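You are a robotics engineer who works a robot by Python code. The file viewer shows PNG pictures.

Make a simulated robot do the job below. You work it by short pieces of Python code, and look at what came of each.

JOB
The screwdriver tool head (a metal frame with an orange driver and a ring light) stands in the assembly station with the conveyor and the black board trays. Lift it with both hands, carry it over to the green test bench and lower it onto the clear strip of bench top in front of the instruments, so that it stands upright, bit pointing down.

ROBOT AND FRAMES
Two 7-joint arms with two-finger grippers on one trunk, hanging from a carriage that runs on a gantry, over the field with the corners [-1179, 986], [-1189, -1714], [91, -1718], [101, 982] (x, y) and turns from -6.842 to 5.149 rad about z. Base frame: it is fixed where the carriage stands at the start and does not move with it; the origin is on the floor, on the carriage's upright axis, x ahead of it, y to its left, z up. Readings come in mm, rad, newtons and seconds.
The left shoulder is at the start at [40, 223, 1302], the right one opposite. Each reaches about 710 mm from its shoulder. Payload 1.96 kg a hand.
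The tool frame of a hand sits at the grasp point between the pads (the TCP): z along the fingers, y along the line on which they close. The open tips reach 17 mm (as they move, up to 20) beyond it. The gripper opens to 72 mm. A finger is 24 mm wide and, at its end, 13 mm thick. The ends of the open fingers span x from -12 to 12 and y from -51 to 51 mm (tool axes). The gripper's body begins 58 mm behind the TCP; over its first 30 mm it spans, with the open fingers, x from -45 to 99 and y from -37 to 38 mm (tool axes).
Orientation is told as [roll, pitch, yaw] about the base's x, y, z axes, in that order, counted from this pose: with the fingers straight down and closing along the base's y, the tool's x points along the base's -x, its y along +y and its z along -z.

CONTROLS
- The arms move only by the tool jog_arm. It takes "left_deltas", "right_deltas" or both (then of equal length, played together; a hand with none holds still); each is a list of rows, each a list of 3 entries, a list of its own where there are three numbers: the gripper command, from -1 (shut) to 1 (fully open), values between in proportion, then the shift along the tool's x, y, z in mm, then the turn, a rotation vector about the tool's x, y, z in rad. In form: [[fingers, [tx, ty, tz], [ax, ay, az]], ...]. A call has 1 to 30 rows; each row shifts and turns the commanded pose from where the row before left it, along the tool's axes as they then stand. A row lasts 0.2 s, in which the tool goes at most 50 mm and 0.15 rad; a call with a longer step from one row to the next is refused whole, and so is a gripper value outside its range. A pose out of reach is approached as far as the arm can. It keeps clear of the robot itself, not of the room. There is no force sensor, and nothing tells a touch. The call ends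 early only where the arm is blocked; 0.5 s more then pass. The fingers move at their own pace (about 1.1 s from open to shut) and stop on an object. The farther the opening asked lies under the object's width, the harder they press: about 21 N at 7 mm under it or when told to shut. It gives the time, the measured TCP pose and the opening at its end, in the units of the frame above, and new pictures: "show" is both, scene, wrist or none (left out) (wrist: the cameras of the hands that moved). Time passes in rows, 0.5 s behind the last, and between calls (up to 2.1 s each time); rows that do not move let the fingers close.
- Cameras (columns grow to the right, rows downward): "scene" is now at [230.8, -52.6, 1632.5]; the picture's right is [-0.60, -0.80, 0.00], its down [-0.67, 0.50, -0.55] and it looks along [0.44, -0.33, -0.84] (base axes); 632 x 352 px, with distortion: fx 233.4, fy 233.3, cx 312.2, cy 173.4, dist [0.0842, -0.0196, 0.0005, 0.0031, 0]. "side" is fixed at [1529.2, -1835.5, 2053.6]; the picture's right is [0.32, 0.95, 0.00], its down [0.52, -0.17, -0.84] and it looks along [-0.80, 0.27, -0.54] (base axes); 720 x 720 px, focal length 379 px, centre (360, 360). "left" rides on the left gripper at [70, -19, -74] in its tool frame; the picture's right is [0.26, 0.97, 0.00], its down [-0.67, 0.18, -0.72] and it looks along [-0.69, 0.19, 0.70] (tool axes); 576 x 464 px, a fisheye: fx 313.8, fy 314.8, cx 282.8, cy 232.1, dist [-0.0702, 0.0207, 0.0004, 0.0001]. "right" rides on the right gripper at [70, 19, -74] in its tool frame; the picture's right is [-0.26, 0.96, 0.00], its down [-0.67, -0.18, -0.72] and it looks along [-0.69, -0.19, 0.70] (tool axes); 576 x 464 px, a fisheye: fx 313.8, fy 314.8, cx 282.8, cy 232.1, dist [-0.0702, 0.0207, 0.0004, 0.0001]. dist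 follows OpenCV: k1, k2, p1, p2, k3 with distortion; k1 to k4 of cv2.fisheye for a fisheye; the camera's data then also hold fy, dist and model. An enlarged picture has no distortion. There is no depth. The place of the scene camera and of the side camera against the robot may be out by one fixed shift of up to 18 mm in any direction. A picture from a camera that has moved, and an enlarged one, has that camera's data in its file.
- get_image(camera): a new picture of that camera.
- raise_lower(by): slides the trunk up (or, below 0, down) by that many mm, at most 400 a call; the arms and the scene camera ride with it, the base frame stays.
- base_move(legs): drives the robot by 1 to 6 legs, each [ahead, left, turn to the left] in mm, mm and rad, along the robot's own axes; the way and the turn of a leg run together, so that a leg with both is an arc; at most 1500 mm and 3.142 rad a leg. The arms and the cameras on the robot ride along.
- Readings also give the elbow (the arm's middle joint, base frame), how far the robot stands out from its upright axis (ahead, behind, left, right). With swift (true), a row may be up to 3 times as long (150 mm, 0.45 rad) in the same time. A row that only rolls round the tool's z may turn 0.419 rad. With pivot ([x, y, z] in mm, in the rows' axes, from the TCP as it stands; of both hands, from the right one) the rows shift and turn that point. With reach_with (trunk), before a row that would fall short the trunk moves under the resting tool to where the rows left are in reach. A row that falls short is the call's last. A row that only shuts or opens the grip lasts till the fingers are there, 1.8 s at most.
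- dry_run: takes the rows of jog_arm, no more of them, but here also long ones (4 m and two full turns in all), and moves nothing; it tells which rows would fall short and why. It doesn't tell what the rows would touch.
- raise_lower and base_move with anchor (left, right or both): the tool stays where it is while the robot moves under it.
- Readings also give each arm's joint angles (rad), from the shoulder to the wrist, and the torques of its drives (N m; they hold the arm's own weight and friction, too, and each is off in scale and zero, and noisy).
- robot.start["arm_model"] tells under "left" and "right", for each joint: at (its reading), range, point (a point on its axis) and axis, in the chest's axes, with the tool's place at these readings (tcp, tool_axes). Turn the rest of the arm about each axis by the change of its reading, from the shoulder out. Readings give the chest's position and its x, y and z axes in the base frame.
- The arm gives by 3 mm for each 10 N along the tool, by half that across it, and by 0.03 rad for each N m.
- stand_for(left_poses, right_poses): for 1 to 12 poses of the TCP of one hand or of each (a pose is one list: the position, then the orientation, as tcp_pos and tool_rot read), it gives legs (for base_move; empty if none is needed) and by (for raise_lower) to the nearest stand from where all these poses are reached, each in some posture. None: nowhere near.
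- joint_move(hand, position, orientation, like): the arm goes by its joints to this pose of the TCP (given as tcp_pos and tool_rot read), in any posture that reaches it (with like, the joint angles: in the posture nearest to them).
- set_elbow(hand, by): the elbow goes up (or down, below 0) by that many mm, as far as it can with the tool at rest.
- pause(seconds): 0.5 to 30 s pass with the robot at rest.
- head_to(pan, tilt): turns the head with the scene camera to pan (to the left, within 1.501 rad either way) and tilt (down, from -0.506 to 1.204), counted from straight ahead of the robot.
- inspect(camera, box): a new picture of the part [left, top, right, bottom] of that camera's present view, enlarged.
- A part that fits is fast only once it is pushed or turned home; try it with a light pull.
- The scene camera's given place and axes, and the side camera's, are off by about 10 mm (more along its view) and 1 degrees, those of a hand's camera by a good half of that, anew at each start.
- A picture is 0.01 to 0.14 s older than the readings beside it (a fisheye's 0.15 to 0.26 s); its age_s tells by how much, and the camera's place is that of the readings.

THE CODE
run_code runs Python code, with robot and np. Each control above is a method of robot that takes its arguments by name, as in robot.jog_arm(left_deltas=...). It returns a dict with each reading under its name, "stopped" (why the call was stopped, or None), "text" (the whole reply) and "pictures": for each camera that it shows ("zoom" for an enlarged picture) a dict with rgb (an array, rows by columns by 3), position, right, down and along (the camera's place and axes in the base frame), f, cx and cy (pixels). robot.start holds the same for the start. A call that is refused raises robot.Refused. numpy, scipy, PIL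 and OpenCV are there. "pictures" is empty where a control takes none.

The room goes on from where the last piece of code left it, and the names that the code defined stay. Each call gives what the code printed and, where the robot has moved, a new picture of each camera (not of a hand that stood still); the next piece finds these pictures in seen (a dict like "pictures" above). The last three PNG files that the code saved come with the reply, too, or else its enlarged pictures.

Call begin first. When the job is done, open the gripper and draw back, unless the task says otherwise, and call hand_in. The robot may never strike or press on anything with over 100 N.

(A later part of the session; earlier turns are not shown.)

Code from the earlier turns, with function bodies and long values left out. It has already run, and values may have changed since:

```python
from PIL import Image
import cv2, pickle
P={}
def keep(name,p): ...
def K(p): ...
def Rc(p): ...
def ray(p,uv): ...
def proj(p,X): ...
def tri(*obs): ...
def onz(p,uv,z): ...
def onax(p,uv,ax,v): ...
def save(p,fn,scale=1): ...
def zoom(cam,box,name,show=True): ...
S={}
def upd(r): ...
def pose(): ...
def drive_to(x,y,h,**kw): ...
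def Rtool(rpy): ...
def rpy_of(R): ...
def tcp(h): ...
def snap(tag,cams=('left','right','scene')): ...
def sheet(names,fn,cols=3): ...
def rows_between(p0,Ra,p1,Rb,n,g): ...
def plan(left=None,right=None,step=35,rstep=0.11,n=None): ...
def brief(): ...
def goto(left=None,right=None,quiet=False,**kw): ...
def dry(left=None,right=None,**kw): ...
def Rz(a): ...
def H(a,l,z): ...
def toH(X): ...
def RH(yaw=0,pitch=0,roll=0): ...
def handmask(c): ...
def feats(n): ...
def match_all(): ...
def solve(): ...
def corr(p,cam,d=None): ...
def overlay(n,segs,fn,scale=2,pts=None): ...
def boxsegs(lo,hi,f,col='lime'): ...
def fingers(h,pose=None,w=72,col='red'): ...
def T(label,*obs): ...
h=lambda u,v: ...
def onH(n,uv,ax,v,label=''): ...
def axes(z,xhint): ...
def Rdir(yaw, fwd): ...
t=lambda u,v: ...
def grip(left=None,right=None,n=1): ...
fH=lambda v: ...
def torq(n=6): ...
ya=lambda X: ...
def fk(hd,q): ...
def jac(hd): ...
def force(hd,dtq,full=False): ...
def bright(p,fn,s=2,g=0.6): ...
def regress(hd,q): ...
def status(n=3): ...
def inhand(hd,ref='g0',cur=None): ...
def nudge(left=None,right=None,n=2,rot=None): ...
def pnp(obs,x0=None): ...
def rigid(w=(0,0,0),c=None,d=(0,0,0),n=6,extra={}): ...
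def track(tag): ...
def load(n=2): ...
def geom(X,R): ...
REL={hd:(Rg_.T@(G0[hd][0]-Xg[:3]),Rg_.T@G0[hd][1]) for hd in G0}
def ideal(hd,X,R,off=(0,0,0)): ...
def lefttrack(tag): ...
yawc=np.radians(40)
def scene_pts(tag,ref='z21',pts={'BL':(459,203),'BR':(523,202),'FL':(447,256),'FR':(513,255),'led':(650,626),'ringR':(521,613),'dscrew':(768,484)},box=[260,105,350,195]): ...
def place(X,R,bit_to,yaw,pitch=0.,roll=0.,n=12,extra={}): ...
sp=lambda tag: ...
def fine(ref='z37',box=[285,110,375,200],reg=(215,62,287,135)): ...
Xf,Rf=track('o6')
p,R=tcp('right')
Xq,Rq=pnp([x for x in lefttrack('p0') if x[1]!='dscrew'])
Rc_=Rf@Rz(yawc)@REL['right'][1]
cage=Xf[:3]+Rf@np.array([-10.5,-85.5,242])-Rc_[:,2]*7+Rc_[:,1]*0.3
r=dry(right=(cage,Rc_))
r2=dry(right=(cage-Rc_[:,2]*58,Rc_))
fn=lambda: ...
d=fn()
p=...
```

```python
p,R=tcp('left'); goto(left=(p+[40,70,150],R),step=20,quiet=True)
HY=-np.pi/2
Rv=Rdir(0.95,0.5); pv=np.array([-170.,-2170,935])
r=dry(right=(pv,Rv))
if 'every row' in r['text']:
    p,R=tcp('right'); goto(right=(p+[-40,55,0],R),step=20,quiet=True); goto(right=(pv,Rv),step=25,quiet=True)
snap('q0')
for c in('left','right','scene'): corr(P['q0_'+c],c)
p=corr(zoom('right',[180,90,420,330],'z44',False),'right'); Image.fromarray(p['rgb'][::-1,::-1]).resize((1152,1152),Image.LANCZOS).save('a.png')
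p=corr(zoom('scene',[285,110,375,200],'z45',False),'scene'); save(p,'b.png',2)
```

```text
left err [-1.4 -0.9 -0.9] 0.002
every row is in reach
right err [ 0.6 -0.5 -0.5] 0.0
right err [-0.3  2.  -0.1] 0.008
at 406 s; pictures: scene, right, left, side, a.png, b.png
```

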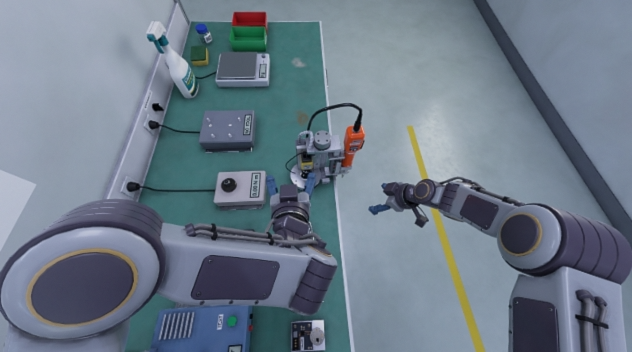

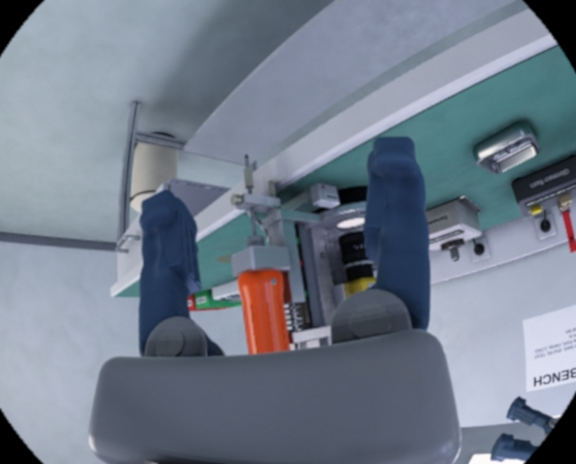

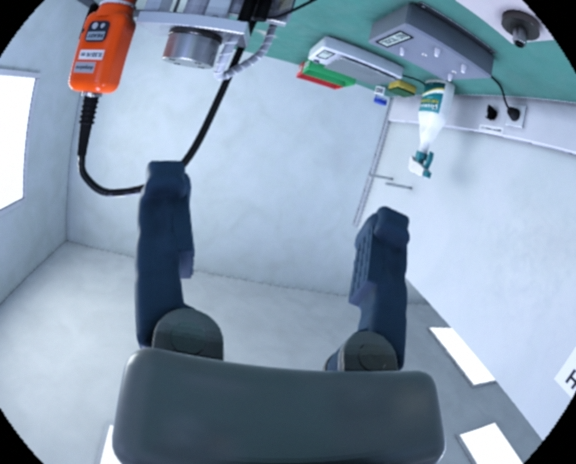

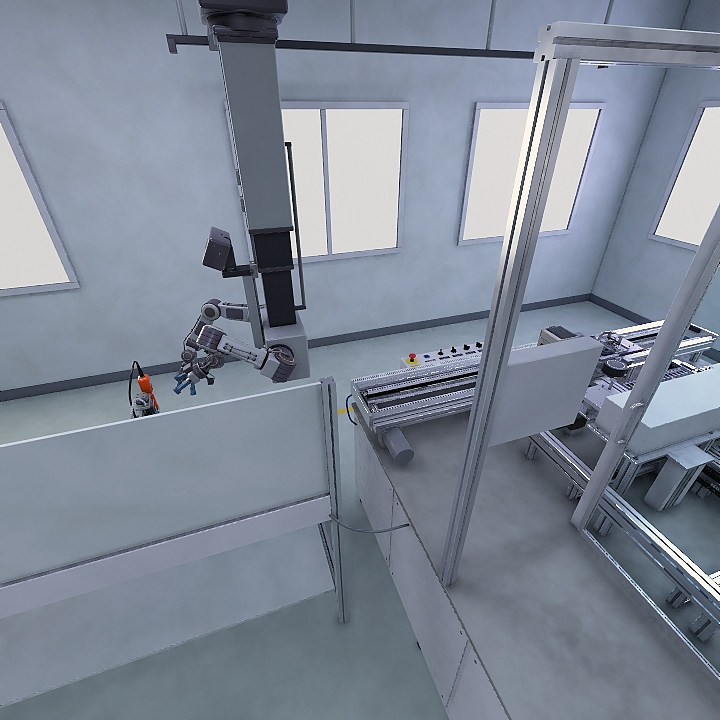

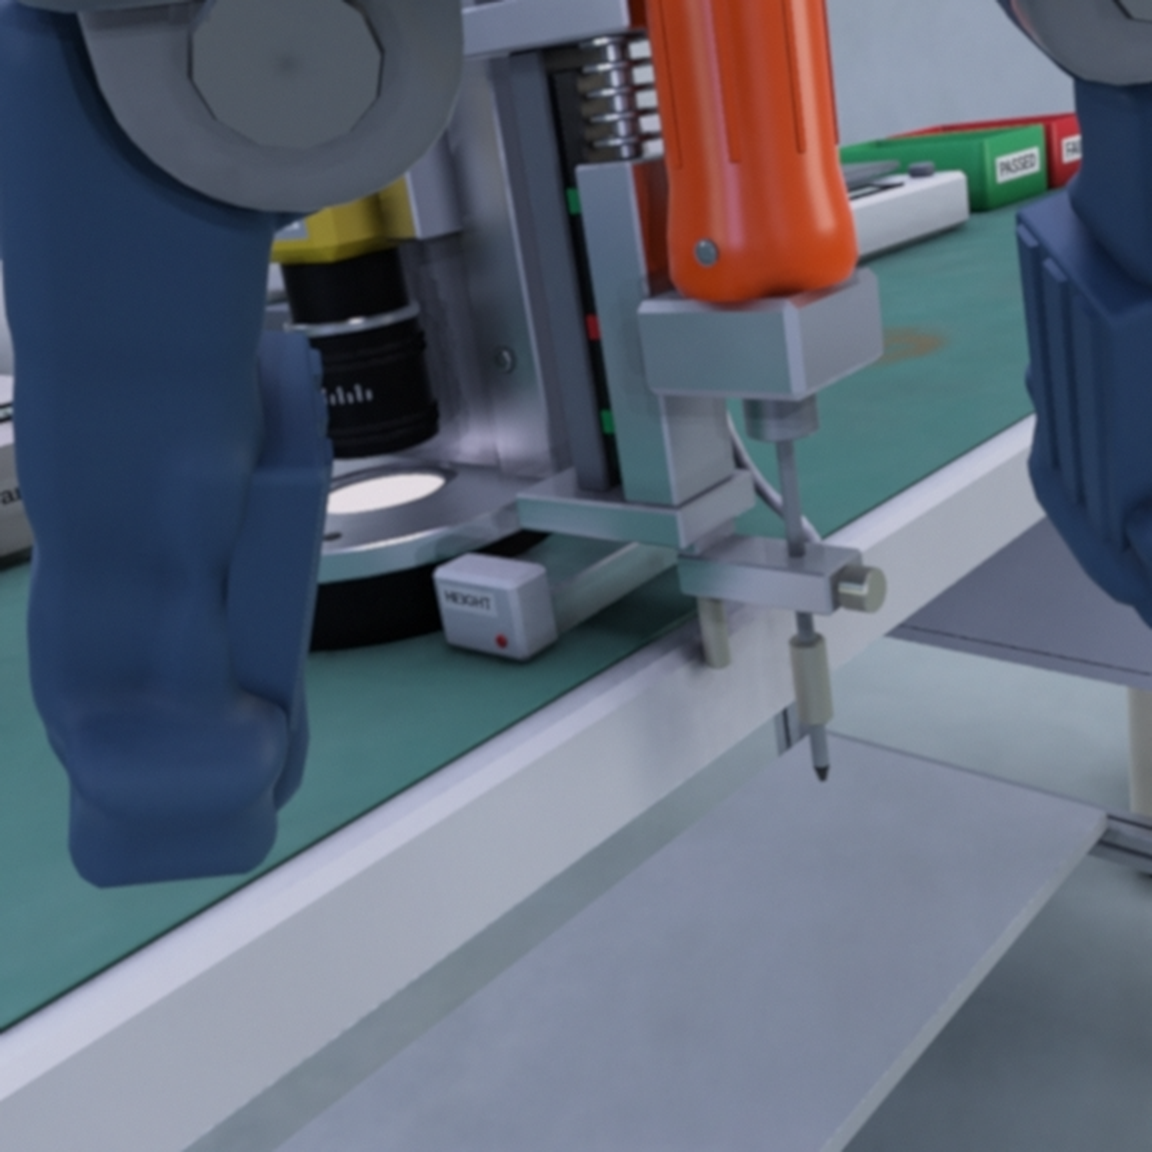

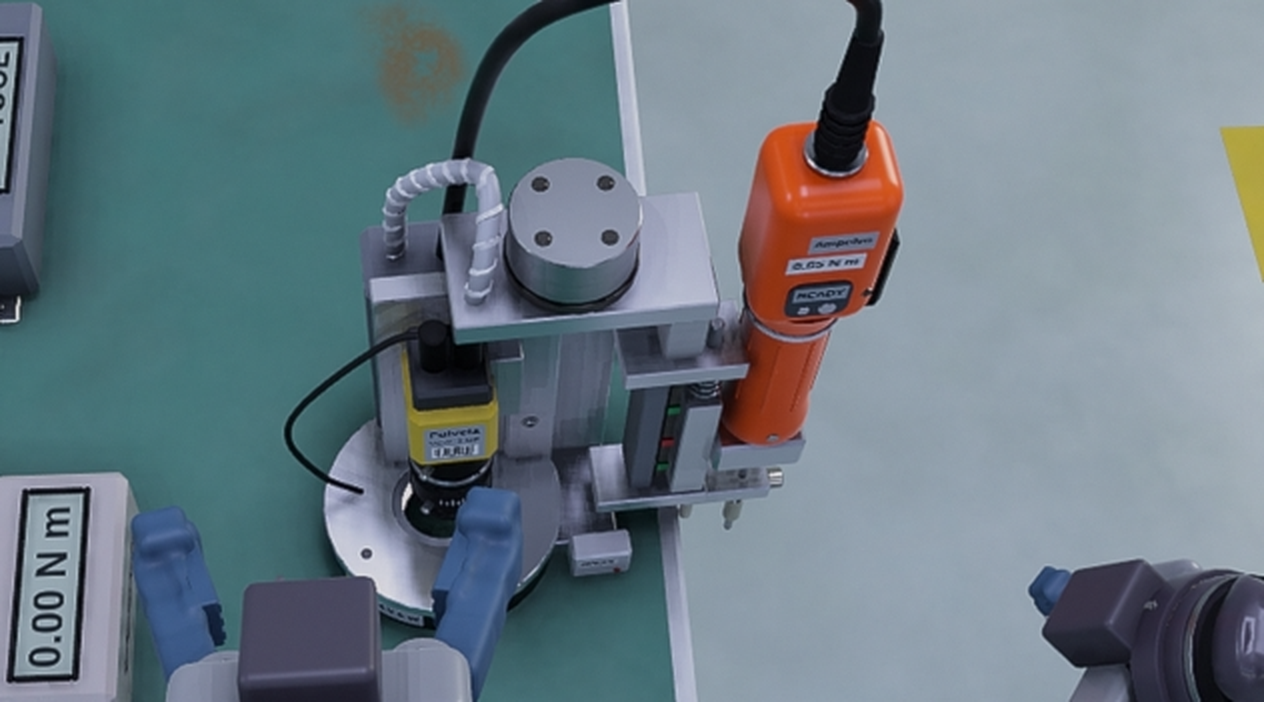

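```python
r=upd(robot.raise_lower(by=200))
x,y,hh=pose(); r=drive_to(x-60,y+180,hh)
r=upd(robot.head_to(pan=0,tilt=0.95))
p=corr(zoom('scene',[200,70,400,300],'z46',False),'scene')
upd(robot.pause(seconds=10))
p2=corr(zoom('scene',[200,70,400,300],'z47',False),'scene'); save(p2,'a.png',2)
print('diff',np.abs(cv2.GaussianBlur(p['rgb'],(5,5),1).astype(int)-cv2.GaussianBlur(p2['rgb'],(5,5),1)).mean())
brief()
p=robot.inspect(camera='side',box=[90,330,210,450])['pictures']['zoom']; save(p,'b.png')
```

```text
base [23.2, -1504.9, -1.612] t 411.0
diff 0.6758387728851863
left [31.6, -1951.5, 1350.6] [-0.046, -1.129, -1.516] w 71.6 q [2.154, -0.148, 1.065, 1.944, 1.44, 0.628, 0.67] el [173.5, -1773.3, 1596.3] tq [16.01, 3.2, 2.67, -3.6, 1.16, 0.96, 0.06]
right [-231.3, -1985.6, 1135.0] [-0.008, -0.507, -0.623] w 71.6 q [1.838, 0.344, 0.04, 1.351, -0.377, -0.311, -1.169] el [-300.6, -1777.1, 1508.5] tq [16.7, -0.89, 1.17, -3.41, -0.69, 0.2, 0.01]
chest [21.9, -1506.2, 1470.6] base [20.4, -1503.1, -1.609] t 422.1
at 422 s; pictures: scene, right, left, side, a.png, b.png
```

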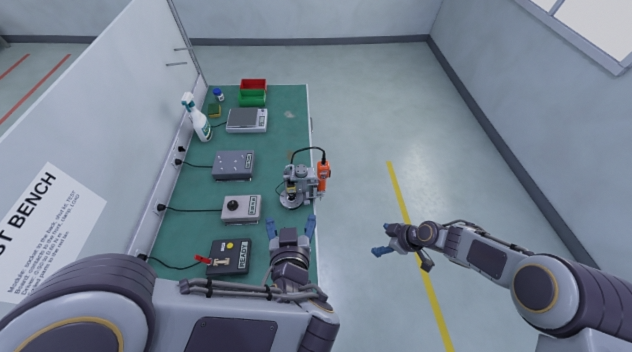

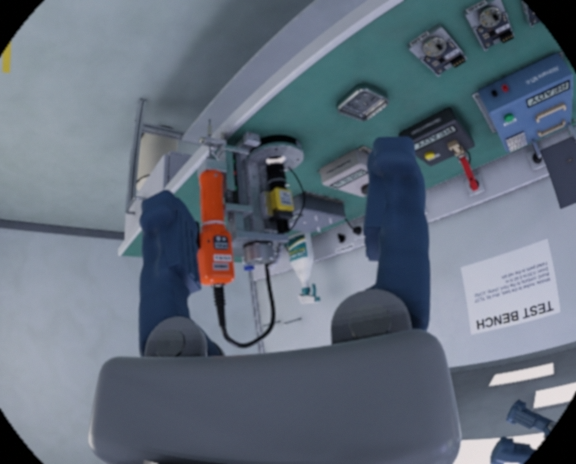

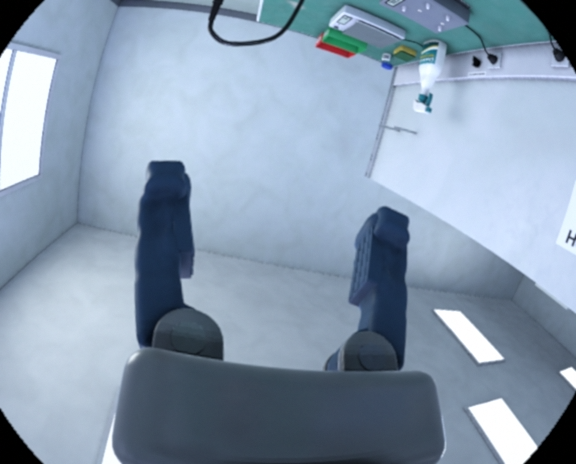

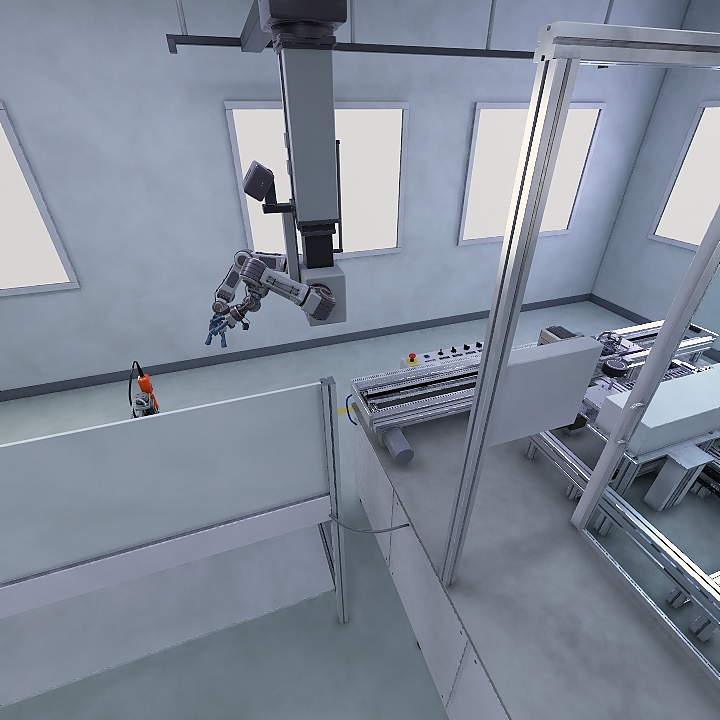

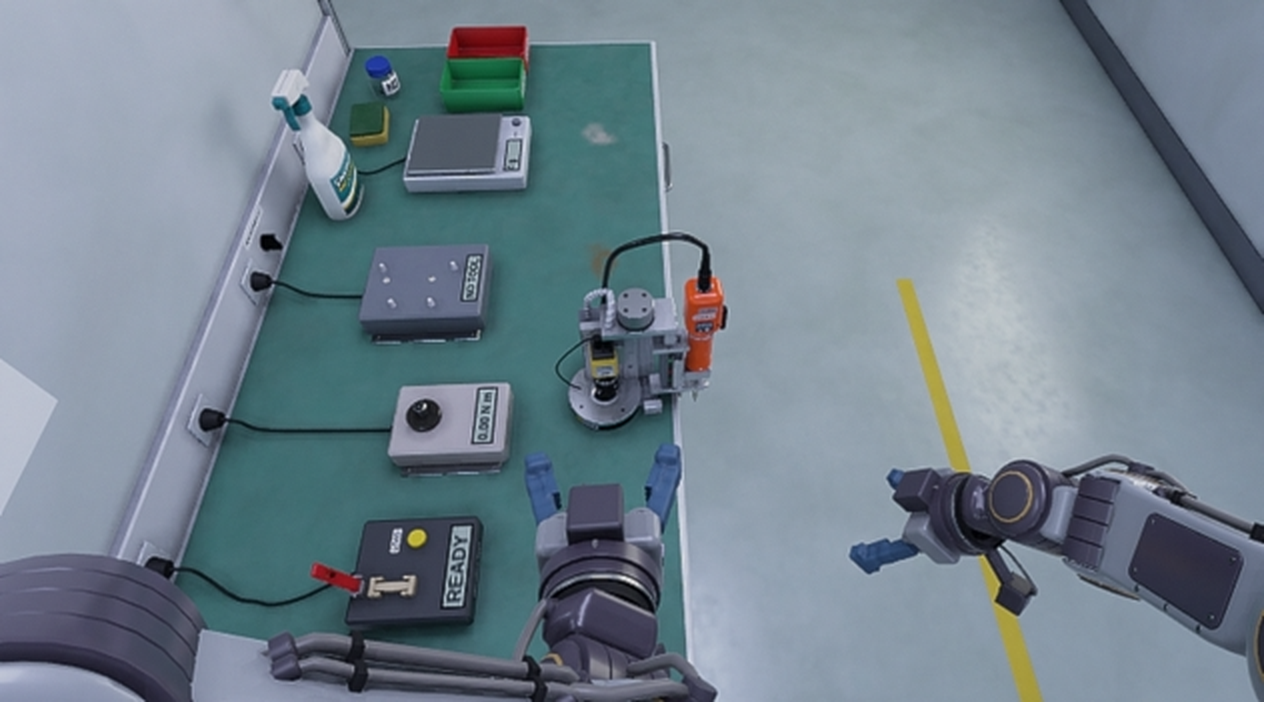

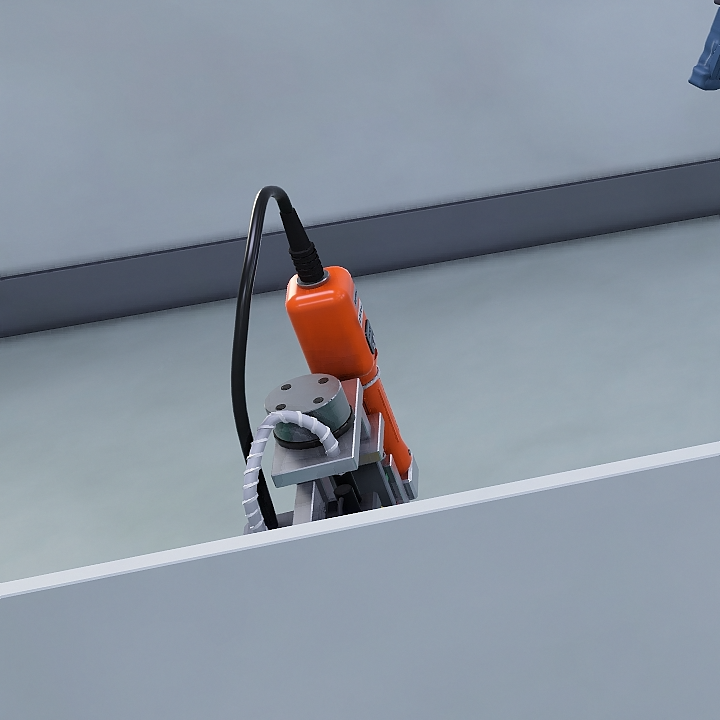

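Request:
hand_in()

```text
Handed in.
```

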